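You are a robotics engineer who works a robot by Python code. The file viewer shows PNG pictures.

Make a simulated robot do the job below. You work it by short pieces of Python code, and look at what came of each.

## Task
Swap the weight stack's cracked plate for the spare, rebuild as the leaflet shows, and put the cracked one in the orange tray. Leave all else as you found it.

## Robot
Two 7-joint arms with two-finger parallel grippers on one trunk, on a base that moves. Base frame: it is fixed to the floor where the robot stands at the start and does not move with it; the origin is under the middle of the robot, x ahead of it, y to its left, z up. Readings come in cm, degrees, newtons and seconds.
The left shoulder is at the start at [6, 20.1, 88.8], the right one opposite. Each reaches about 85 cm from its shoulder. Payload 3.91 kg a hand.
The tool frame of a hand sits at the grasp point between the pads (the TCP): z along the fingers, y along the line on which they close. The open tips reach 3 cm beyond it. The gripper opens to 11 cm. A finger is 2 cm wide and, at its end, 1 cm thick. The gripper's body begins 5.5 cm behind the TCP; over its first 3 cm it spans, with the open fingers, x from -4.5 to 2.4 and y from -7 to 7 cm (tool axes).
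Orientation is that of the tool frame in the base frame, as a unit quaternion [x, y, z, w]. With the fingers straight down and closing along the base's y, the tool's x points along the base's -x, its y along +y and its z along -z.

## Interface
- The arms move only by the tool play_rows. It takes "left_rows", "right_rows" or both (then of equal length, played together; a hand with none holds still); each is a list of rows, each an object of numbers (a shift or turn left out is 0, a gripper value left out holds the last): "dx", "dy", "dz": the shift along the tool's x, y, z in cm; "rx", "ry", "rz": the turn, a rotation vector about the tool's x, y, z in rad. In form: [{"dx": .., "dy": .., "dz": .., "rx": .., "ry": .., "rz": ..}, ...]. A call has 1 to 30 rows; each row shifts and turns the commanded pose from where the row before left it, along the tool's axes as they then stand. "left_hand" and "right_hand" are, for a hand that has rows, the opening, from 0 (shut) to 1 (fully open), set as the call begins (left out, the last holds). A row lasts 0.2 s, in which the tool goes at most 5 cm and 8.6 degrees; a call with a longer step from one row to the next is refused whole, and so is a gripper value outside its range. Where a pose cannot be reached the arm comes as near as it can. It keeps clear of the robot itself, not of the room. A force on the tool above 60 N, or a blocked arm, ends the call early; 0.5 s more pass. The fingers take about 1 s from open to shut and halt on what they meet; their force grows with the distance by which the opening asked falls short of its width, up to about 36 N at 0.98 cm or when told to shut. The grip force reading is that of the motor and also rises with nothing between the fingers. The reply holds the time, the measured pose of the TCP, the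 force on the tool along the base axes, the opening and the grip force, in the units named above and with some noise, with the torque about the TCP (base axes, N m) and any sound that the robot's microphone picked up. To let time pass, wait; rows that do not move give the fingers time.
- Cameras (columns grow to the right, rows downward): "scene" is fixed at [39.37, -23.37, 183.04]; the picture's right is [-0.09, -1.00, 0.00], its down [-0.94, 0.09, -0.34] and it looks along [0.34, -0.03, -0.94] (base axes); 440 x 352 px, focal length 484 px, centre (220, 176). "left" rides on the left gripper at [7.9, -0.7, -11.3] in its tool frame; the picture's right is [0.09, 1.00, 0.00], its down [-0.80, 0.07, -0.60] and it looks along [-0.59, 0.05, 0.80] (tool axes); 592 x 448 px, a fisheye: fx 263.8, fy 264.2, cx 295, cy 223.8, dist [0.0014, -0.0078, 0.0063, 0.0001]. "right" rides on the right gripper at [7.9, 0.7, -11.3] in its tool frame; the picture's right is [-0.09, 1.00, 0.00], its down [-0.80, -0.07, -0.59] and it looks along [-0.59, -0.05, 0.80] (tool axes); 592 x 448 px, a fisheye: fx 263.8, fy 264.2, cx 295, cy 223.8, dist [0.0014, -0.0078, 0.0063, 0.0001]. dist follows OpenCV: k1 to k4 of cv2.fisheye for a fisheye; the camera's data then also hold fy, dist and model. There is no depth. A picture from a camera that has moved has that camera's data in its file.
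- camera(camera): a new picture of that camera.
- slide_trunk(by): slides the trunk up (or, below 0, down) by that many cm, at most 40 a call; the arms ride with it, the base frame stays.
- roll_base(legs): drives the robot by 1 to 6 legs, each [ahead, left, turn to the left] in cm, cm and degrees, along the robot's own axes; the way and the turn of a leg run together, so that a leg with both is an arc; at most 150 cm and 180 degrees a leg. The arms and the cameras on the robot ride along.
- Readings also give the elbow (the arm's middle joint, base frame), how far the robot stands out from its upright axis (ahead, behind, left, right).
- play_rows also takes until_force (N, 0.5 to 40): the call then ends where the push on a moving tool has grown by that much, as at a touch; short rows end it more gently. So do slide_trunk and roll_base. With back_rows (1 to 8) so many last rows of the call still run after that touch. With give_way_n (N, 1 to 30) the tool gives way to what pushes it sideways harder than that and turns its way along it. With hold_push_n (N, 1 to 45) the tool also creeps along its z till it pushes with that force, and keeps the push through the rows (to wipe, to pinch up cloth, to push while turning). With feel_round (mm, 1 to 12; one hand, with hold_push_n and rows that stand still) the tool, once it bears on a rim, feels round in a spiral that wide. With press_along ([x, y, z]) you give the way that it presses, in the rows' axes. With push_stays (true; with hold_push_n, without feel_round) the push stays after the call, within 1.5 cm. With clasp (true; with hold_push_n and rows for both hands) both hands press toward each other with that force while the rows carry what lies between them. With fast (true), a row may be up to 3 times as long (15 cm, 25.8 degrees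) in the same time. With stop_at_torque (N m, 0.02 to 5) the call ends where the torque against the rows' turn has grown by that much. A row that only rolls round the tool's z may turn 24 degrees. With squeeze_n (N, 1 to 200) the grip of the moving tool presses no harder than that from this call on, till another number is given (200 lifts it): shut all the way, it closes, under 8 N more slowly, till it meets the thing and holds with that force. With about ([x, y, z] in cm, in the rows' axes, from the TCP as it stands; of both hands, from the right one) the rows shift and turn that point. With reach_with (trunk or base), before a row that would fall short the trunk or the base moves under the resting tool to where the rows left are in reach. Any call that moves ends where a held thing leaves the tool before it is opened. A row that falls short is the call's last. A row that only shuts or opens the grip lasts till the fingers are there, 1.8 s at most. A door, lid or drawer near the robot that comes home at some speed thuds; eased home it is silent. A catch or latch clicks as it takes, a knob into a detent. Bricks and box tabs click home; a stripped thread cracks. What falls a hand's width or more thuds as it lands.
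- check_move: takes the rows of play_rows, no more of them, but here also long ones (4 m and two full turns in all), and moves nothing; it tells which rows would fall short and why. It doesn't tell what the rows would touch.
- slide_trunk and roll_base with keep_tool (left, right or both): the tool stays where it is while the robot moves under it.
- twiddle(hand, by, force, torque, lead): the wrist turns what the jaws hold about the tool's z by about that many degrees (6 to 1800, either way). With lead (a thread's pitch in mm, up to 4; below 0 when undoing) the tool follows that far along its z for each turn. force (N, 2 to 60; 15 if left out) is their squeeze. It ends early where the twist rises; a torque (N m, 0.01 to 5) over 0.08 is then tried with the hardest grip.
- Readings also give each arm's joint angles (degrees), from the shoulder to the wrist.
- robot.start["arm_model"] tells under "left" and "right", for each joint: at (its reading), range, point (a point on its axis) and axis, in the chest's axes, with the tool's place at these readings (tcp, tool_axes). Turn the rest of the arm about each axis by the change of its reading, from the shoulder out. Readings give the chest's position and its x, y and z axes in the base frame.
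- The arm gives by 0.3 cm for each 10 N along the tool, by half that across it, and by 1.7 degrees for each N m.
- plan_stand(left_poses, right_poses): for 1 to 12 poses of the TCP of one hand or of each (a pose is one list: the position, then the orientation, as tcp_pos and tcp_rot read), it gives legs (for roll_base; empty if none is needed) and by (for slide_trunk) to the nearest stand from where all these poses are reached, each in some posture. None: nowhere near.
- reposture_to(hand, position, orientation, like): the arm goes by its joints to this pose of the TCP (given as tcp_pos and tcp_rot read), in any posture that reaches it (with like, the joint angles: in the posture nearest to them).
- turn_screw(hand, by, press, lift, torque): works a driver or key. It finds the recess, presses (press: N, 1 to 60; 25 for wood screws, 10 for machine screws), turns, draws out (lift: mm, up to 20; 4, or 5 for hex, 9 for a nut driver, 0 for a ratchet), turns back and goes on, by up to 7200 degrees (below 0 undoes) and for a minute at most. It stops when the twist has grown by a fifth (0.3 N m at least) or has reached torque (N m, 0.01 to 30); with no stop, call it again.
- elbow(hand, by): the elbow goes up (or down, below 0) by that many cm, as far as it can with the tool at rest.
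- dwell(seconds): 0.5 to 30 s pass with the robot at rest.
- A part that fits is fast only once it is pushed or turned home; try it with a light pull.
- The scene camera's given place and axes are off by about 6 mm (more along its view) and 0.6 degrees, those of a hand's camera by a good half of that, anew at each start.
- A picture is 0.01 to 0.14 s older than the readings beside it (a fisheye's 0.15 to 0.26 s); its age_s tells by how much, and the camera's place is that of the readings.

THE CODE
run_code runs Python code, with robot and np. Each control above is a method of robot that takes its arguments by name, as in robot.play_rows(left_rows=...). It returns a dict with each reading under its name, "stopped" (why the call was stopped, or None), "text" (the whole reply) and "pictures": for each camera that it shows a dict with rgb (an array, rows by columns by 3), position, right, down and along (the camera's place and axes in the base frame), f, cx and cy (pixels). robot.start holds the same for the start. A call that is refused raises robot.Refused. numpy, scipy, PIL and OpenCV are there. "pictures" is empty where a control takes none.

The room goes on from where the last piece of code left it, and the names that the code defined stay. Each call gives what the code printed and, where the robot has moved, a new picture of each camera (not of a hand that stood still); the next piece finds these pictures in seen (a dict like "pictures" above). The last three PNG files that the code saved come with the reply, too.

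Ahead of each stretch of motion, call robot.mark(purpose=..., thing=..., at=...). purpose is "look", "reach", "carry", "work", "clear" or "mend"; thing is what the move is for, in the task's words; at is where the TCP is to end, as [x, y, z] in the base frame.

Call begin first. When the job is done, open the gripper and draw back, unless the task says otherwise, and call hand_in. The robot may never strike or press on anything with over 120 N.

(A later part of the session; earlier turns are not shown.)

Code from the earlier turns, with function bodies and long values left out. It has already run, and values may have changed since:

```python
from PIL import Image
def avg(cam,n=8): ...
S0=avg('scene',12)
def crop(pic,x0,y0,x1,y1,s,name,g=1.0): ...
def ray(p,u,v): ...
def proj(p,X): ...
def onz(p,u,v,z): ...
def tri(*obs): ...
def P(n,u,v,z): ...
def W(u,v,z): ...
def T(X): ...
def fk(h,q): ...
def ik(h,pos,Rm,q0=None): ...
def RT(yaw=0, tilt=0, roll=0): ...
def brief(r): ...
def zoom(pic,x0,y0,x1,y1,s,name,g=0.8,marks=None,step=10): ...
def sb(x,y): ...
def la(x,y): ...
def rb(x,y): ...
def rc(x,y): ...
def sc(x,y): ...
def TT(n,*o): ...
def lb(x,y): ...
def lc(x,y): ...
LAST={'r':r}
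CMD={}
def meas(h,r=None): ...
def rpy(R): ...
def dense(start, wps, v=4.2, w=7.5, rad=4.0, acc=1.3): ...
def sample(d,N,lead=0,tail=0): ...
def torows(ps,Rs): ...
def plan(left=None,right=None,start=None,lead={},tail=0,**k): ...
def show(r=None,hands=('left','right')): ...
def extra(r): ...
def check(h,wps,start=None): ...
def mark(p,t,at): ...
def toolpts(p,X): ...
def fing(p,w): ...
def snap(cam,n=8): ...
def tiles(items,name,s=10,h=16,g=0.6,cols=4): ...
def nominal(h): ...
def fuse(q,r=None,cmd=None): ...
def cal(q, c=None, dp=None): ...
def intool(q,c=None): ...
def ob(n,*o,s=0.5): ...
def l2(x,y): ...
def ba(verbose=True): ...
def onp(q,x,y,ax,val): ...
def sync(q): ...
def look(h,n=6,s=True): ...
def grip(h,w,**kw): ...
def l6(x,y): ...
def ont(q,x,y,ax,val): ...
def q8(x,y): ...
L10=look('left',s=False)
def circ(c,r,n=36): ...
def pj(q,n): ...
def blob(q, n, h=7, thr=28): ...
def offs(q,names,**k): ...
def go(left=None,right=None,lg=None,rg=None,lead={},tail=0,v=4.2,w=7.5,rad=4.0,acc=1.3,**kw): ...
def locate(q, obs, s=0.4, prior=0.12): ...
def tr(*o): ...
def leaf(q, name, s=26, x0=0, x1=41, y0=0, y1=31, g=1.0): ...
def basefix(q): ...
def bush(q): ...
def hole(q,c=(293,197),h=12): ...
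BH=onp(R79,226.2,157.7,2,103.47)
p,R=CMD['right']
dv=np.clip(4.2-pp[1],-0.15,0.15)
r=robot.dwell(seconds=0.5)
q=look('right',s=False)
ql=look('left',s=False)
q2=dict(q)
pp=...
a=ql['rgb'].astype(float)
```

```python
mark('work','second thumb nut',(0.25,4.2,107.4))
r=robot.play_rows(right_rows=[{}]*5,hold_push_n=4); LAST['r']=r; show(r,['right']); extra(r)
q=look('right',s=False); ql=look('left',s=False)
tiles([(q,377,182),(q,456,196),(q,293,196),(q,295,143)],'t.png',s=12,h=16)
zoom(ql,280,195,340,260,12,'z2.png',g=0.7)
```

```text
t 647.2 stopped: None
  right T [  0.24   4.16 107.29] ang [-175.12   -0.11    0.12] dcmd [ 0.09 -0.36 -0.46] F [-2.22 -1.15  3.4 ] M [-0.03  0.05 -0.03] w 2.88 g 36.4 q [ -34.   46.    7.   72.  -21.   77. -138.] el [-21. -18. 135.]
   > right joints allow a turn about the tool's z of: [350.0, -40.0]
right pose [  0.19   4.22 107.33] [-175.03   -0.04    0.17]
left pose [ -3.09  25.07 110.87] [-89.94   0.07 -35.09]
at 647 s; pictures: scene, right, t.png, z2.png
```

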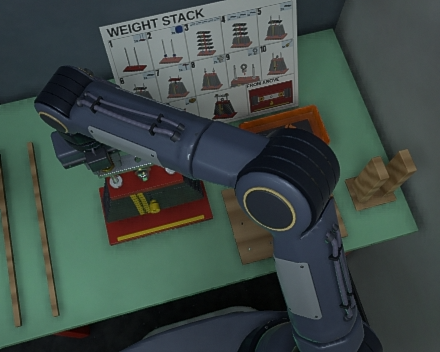

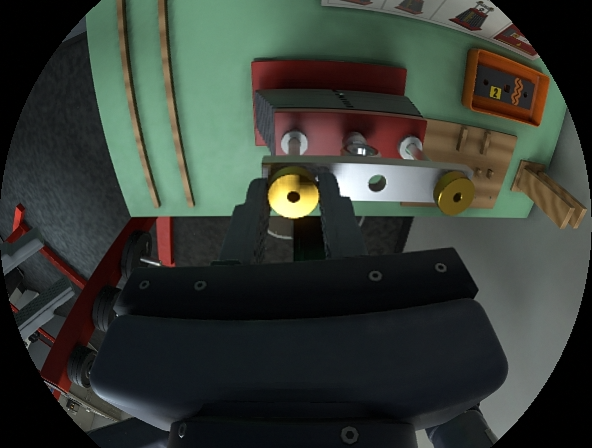

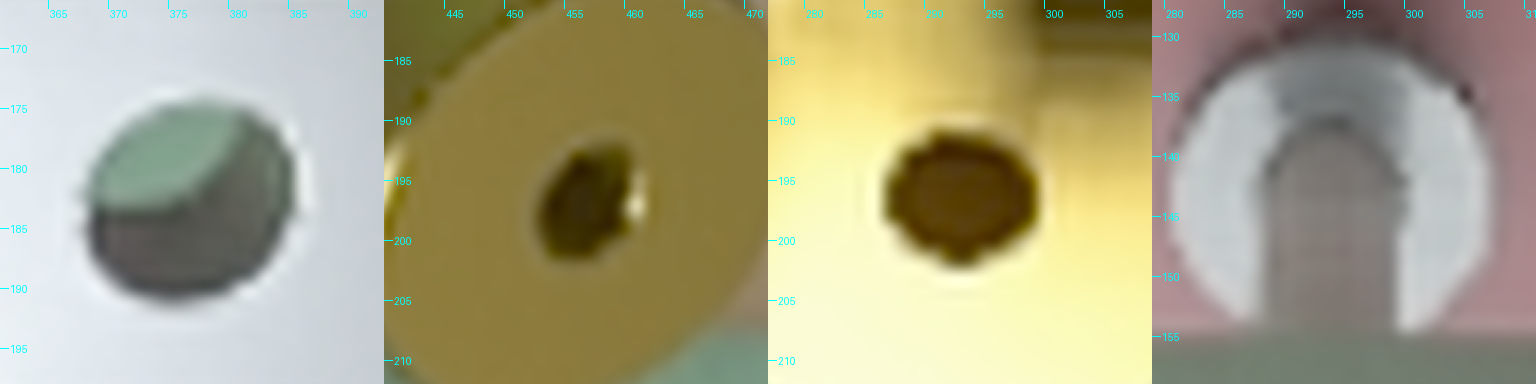

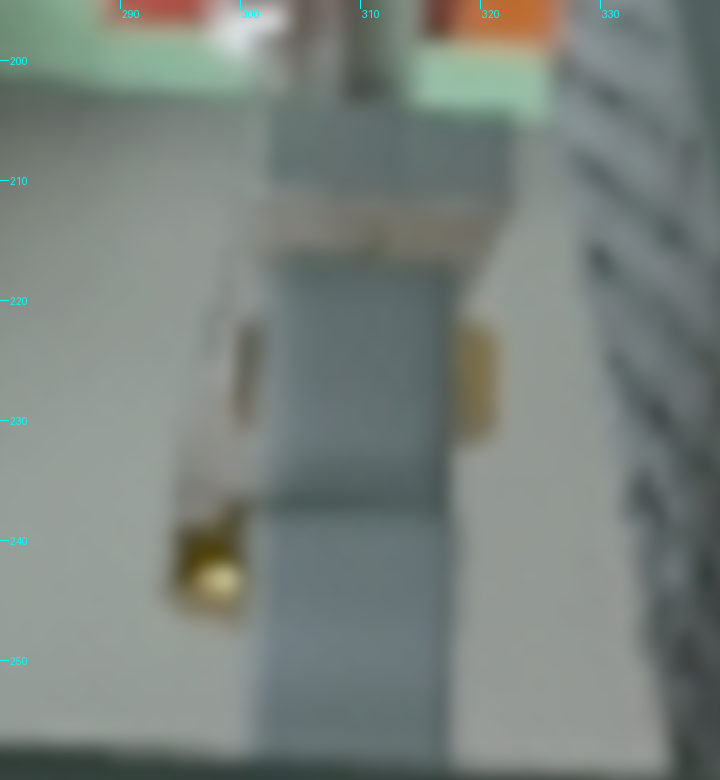

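```python
ang=np.radians(np.r_[4,7,[8.5]*26,7,4])
rows=[{'rz':float(a)} for a in ang]
r=robot.play_rows(right_rows=rows,hold_push_n=4,stop_at_torque=0.15,about=[0.09,0,0]); LAST['r']=r; show(r,['right']); extra(r)
ql=look('left',s=False)
zoom(ql,280,195,340,260,12,'z2.png',g=0.7)
```

```text
t 653.6 stopped: None
  right T [  0.32   4.07 107.26] ang [-57.91   0.1   -0.06] dcmd [ 0.17 -0.45 -0.49] F [-0.1  -1.81  2.6 ] M [ 0.03 -0.01  0.07] w 2.88 g 36.2 q [-61.  52. -43.  72.  16.  76.  81.] el [-28.  -8. 136.]
   > right joints allow a turn about the tool's z of: [110.0, -290.0]
left pose [ -3.06  25.07 110.86] [-89.94   0.06 -35.09]
at 654 s; pictures: scene, right, z2.png
```

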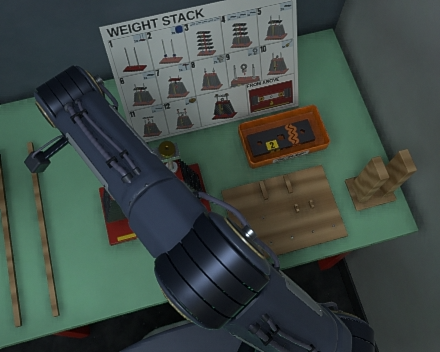

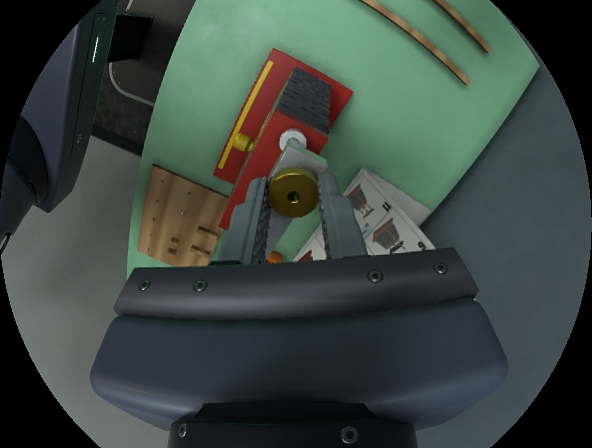

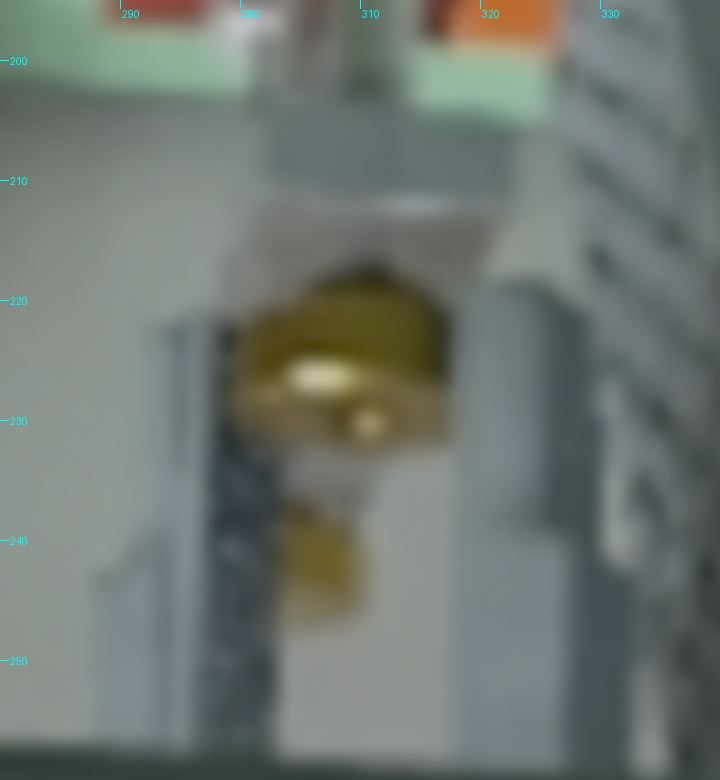

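```python
mark('work','second thumb nut',(0.3,4.15,106.9))
r=robot.twiddle(hand='right',by=1800,force=20,lead=1.3,torque=0.4); LAST['r']=r
show(r,['right']); extra(r)
ql=look('left',s=False); q=look('right',s=False)
zoom(ql,280,195,340,260,12,'z2.png',g=0.7)
```

```text
t 713.9 stopped: None
  right T [  0.36   4.15 107.01] ang [-148.74    0.16   -0.2 ] dcmd [ 0.21 -0.37 -0.74] F [-0.16  0.23  0.3 ] M [-0.03 -0.01  0.  ] w 4.54 g 0.1 q [-62.  53. -45.  72.  17.  76. 171.] el [-28.  -7. 135.]
   > fingers rolled: 990.0
   > strokes: 7
left pose [ -3.06  25.07 110.86] [-89.94   0.06 -35.09]
right pose [  0.33   4.2  107.06] [-148.73    0.22   -0.11]
at 714 s; pictures: scene, right, z2.png
```

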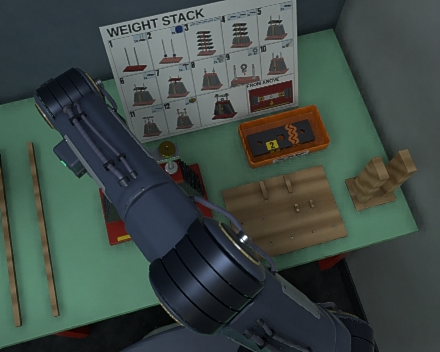

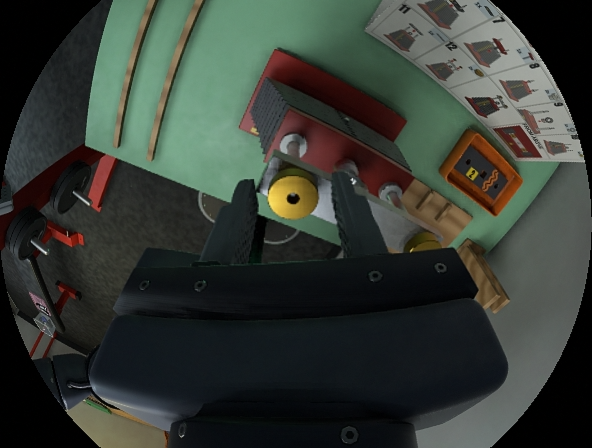

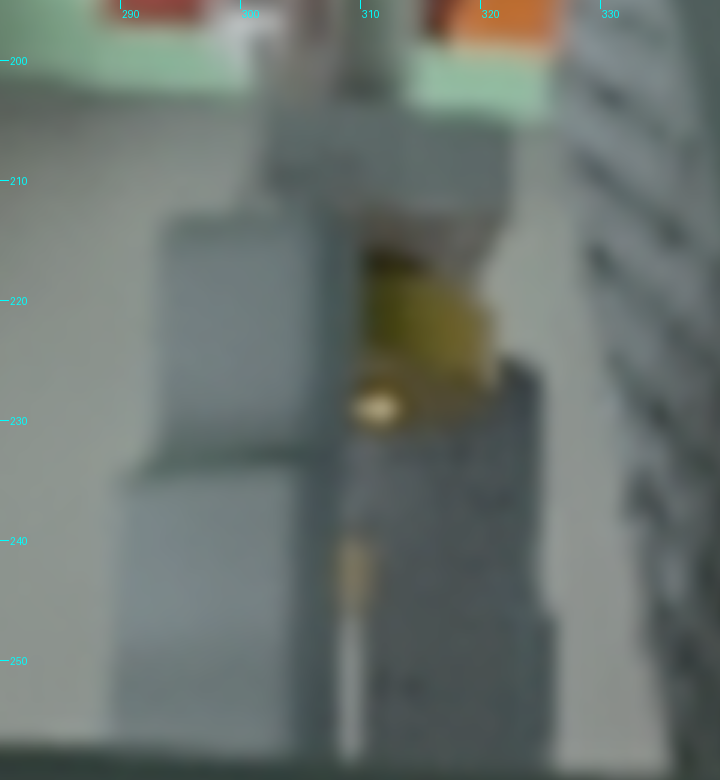

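```python
r=robot.twiddle(hand='right',by=1500,force=20,lead=1.3,torque=0.4); LAST['r']=r
show(r,['right']); extra(r)
ql=look('left',s=False); q=look('right',s=False)
zoom(ql,280,195,340,260,12,'z2.png',g=0.7)
```

```text
t 772.2 stopped: the twist at the wrist rose to the torque asked for
  right T [  0.36   4.26 107.03] ang [-7.65  0.42 -0.3 ] dcmd [ 0.21 -0.26 -0.72] F [-0.46 -0.33  1.1 ] M [ 0.03 -0.04 -0.03] w 4.54 g 0.1 q [-44.  46.  -9.  72. -10.  74.  48.] el [-23. -15. 136.]
   > fingers rolled: 575.0
   > strokes: 6
   > stopped: the twist at the wrist rose to the torque asked for
left pose [ -3.06  25.07 110.86] [-89.94   0.06 -35.09]
right pose [  0.39   4.26 107.07] [-7.58  0.5  -0.27]
at 772 s; pictures: scene, right, z2.png
```

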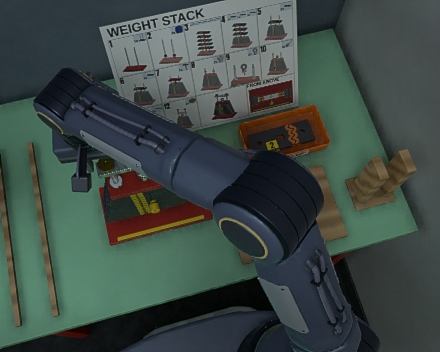

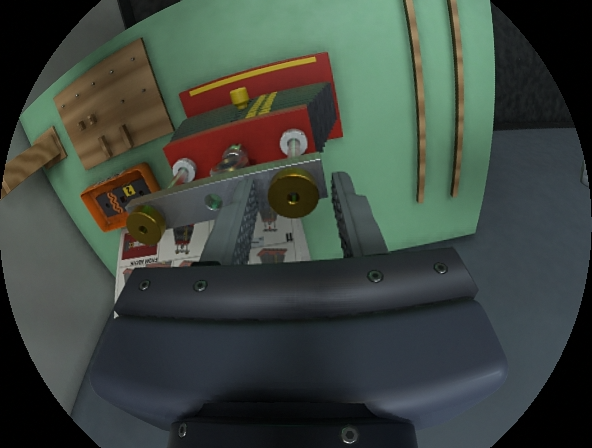

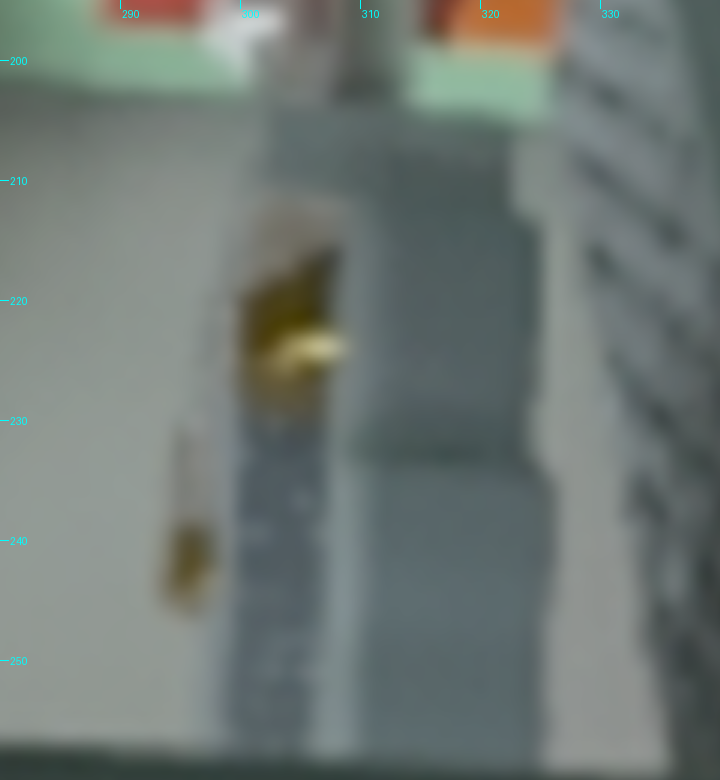

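```python
CMD['right']=cal(q)['tp']; p0,R0=CMD['right']
wps=[(p0+[0,0,6.5],R0,3.0,3.0),((-22,-18,114),RT(32,20))]
check('right',wps)
mark('clear','weight stack',(-22,-18,114))
r=go(right=wps,rg=8,tail=1)
q=look('right',n=10,s=False); ql=look('left',n=10,s=False); S=snap('scene',10)
zoom(q,190,60,410,290,5,'z.png',g=0.8)
a=zoom(L10,270,130,350,260,8,None,0.7); b=zoom(ql,270,130,350,260,8,None,0.7)
im=Image.new('RGB',(a.width*2,a.height)); im.paste(a,(0,0)); im.paste(b,(a.width,0)); im.save('cmp.png')
zoom(S,80,0,340,260,5,'s.png',g=0.9)
```

```text
every row is in reach
rows 14
t 775.7 stopped: None
  right T [-22.01 -18.15 113.93] ang [32.07 17.01 10.64] dcmd [-0.01 -0.15 -0.07] F [-0.44  0.38 -0.2 ] M [-0.   -0.02 -0.02] w 8.03 g 0.2 q [-47. -26.  -6. 129. -22.  71.  13.] el [-51. -43. 133.]
   > right joints allow a turn about the tool's z of: [230.0, -230.0]
right pose [-22.02 -18.04 113.88] [32.04 16.91 10.62]
left pose [ -3.06  25.01 110.92] [-89.95   0.02 -35.02]
at 776 s; pictures: scene, right, z.png, cmp.png, s.png
```

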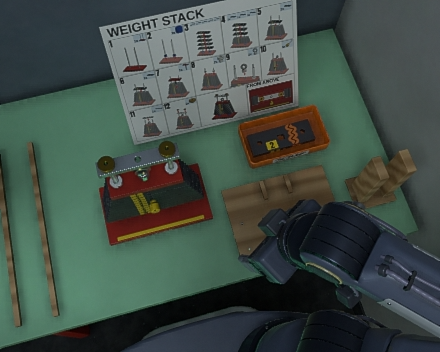

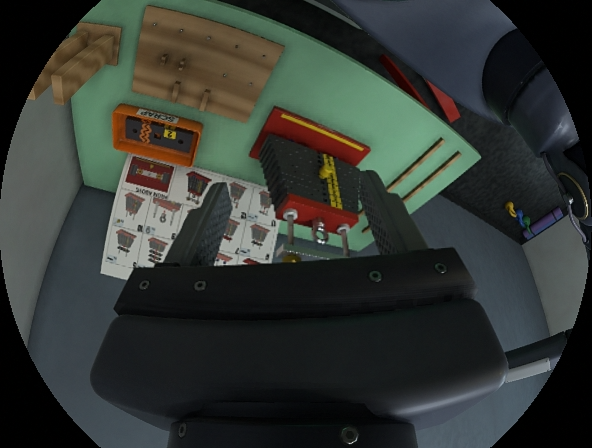

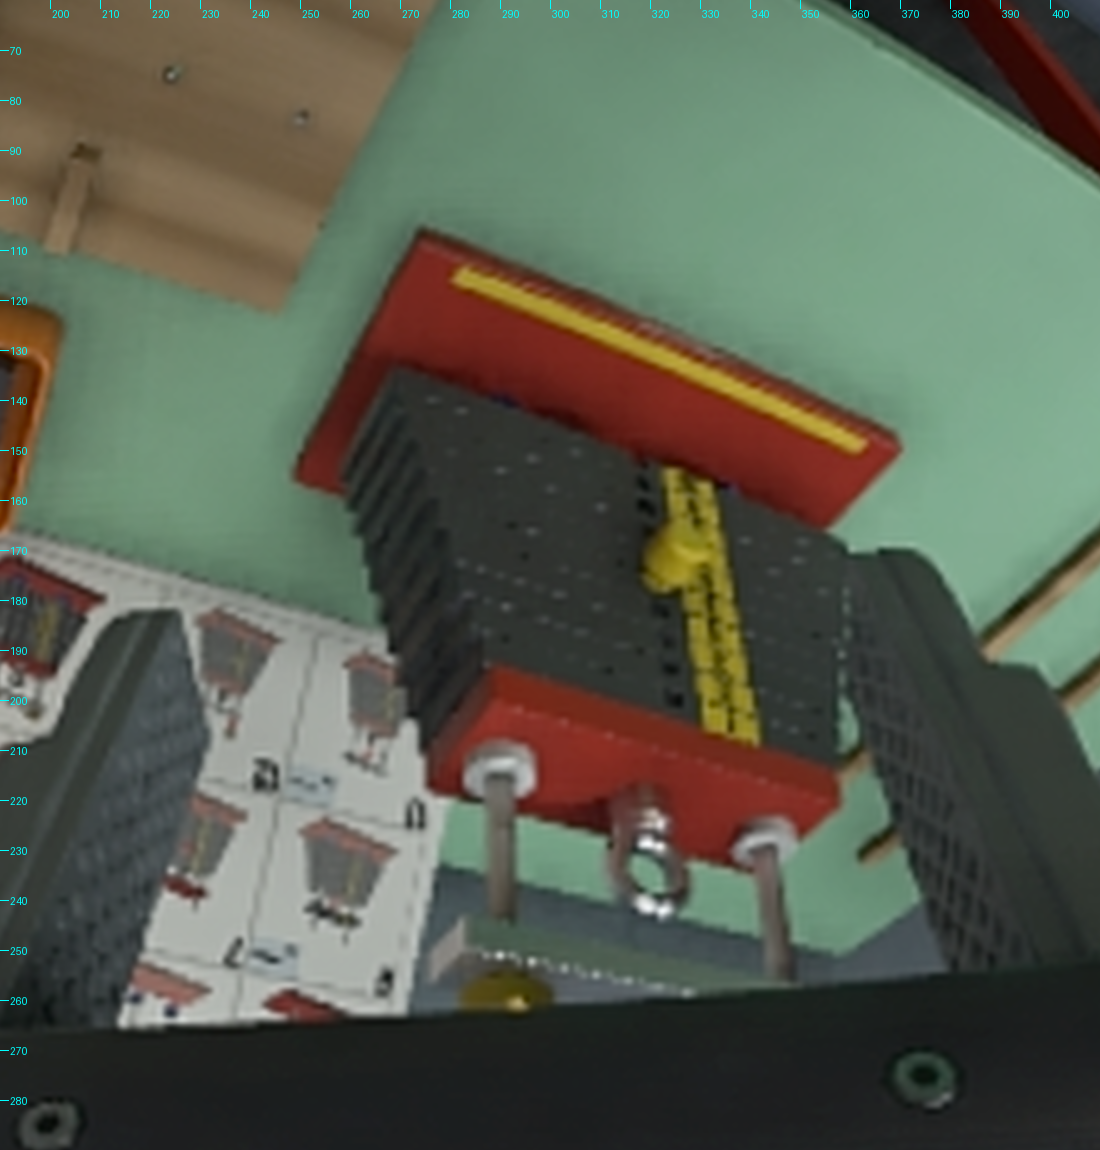

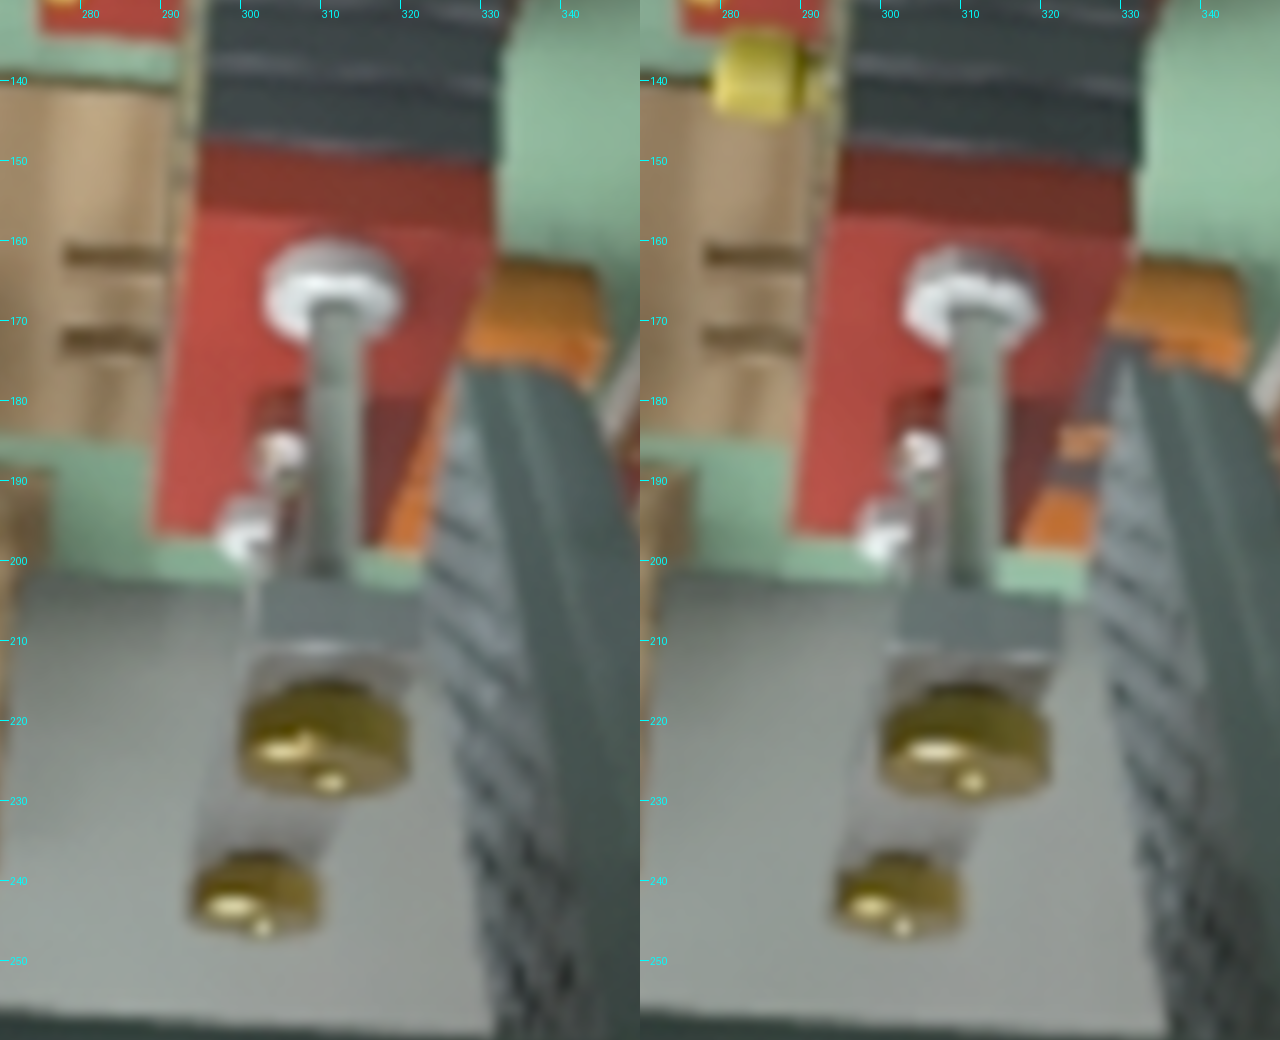

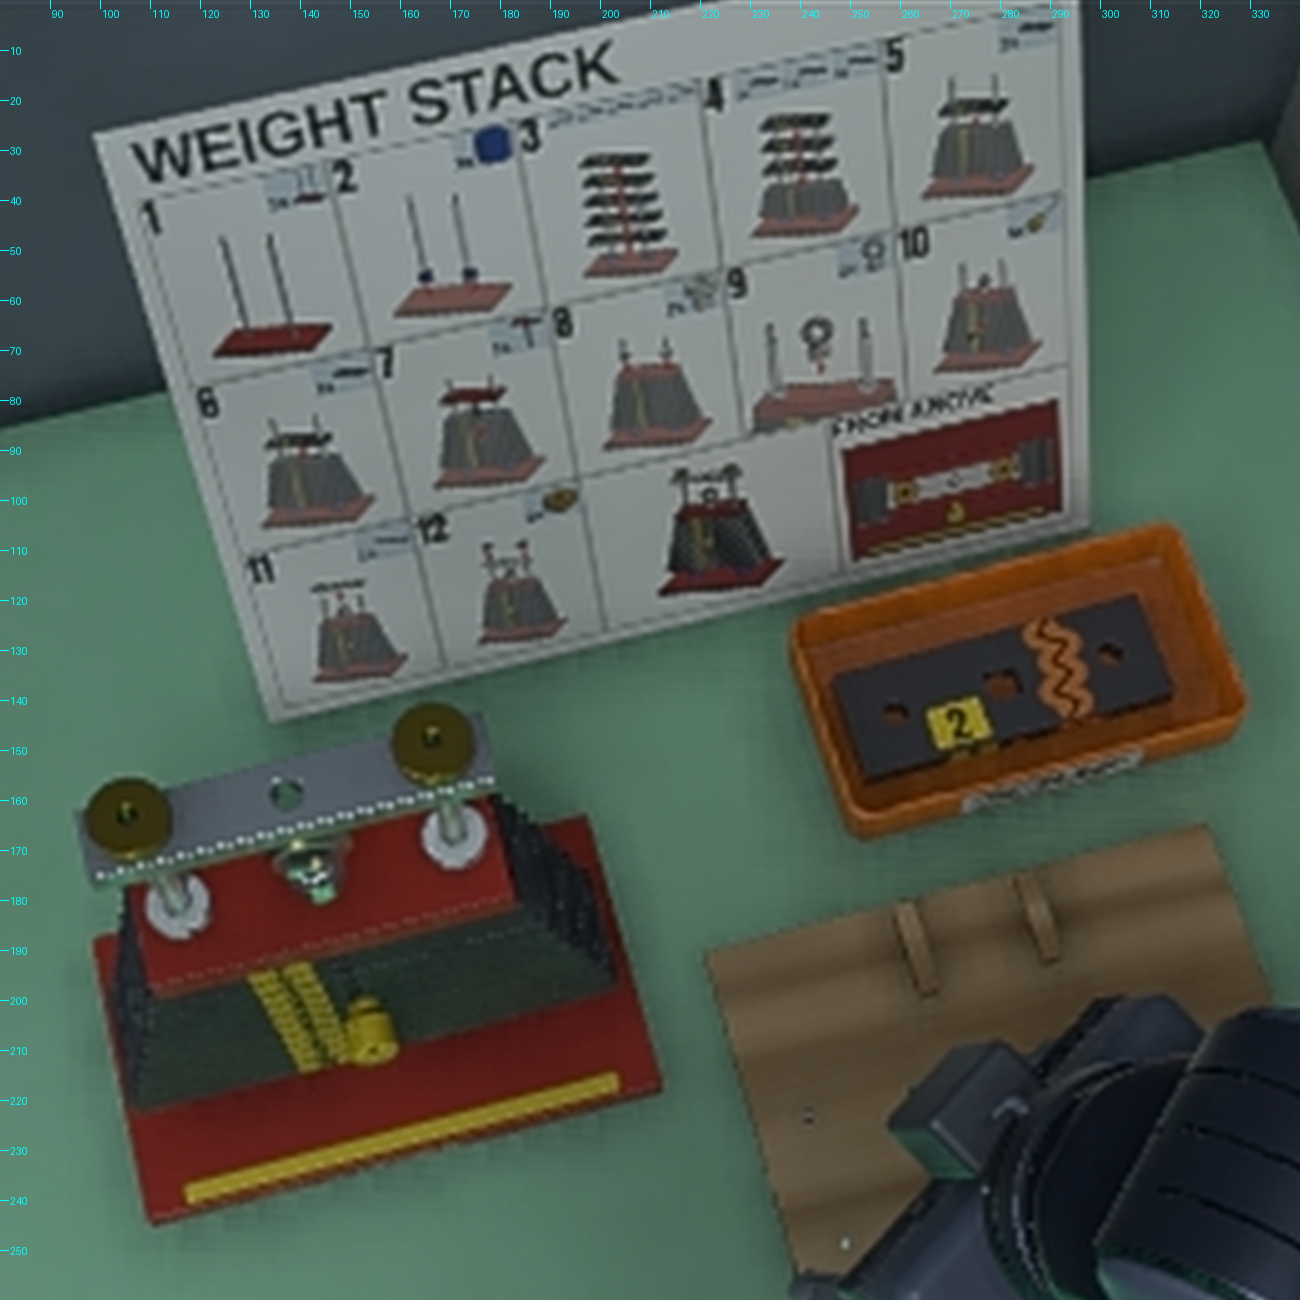

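```python
a=zoom(S0,0,0,440,352,2,None,0.9,step=50); b=zoom(S,0,0,440,352,2,None,0.9,step=50)
im=Image.new('RGB',(a.width*2,a.height)); im.paste(a,(0,0)); im.paste(b,(a.width,0)); im.save('cmp.png')
a=zoom(S0,85,130,225,255,6,None,0.8); b=zoom(S,85,130,225,255,6,None,0.8)
im=Image.new('RGB',(a.width*2,a.height)); im.paste(a,(0,0)); im.paste(b,(a.width,0)); im.save('cmp2.png')
Image.fromarray(ql['rgb']).save('l.png')
show()
```

```text
t 775.7 stopped: None
  left T [ -3.05  25.   110.94] ang [-89.9    0.06 -35.02] dcmd [-0.05 -0.   -0.06] F [-0.36 -0.34  0.1 ] M [0.03 0.01 0.  ] w 4.16 g 0.2 q [-112.  -33. -102.   89.  -18.   82.  -81.] el [-34.  43. 129.]
  right T [-22.01 -18.15 113.93] ang [32.07 17.01 10.64] dcmd [-0.01 -0.15 -0.07] F [-0.44  0.38 -0.2 ] M [-0.   -0.02 -0.02] w 8.03 g 0.2 q [-47. -26.  -6. 129. -22.  71.  13.] el [-51. -43. 133.]
at 776 s; pictures: cmp.png, cmp2.png, l.png
```

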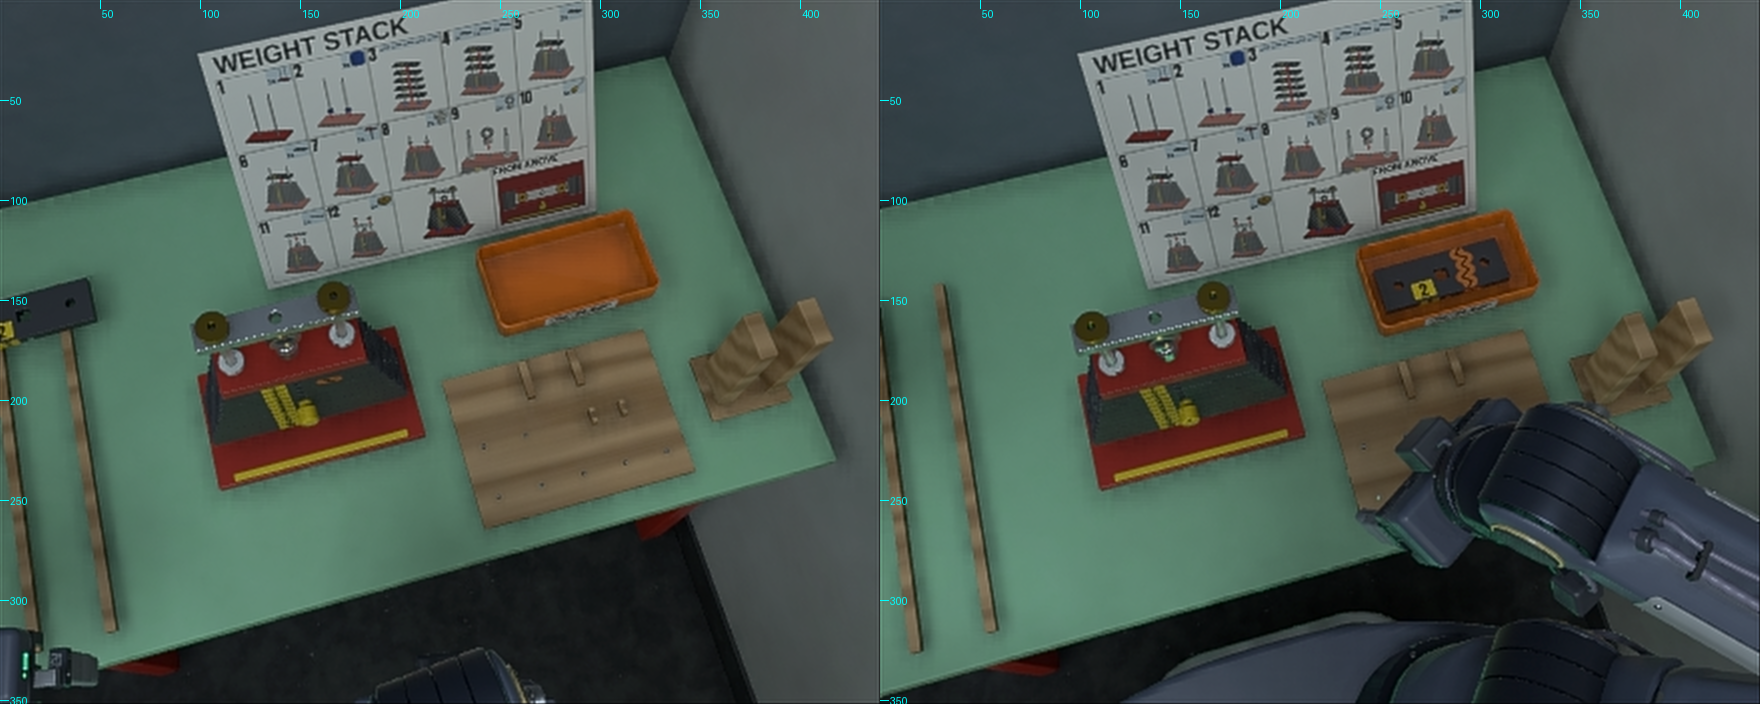

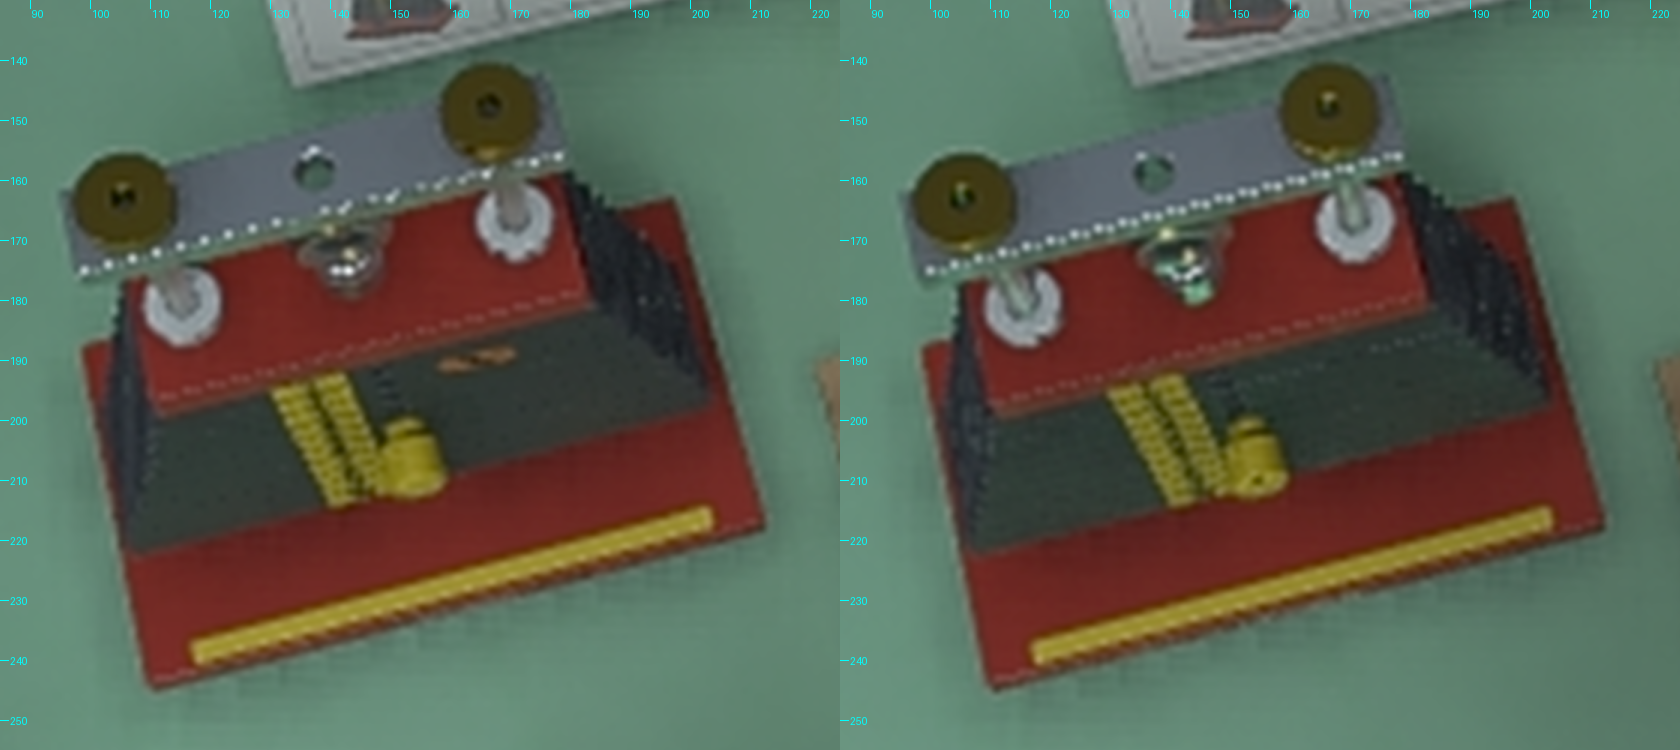

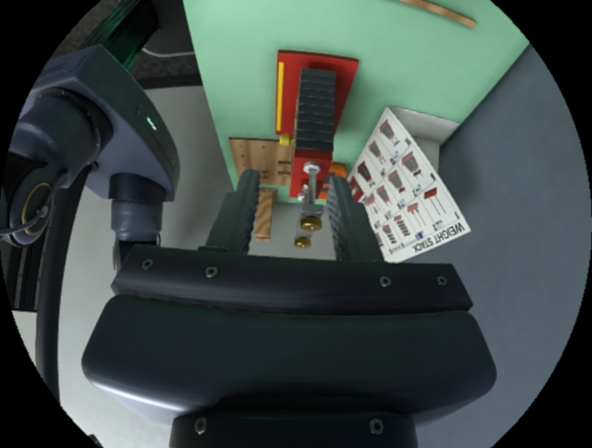

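Request:
hand_in()

```text
Handed in.
```

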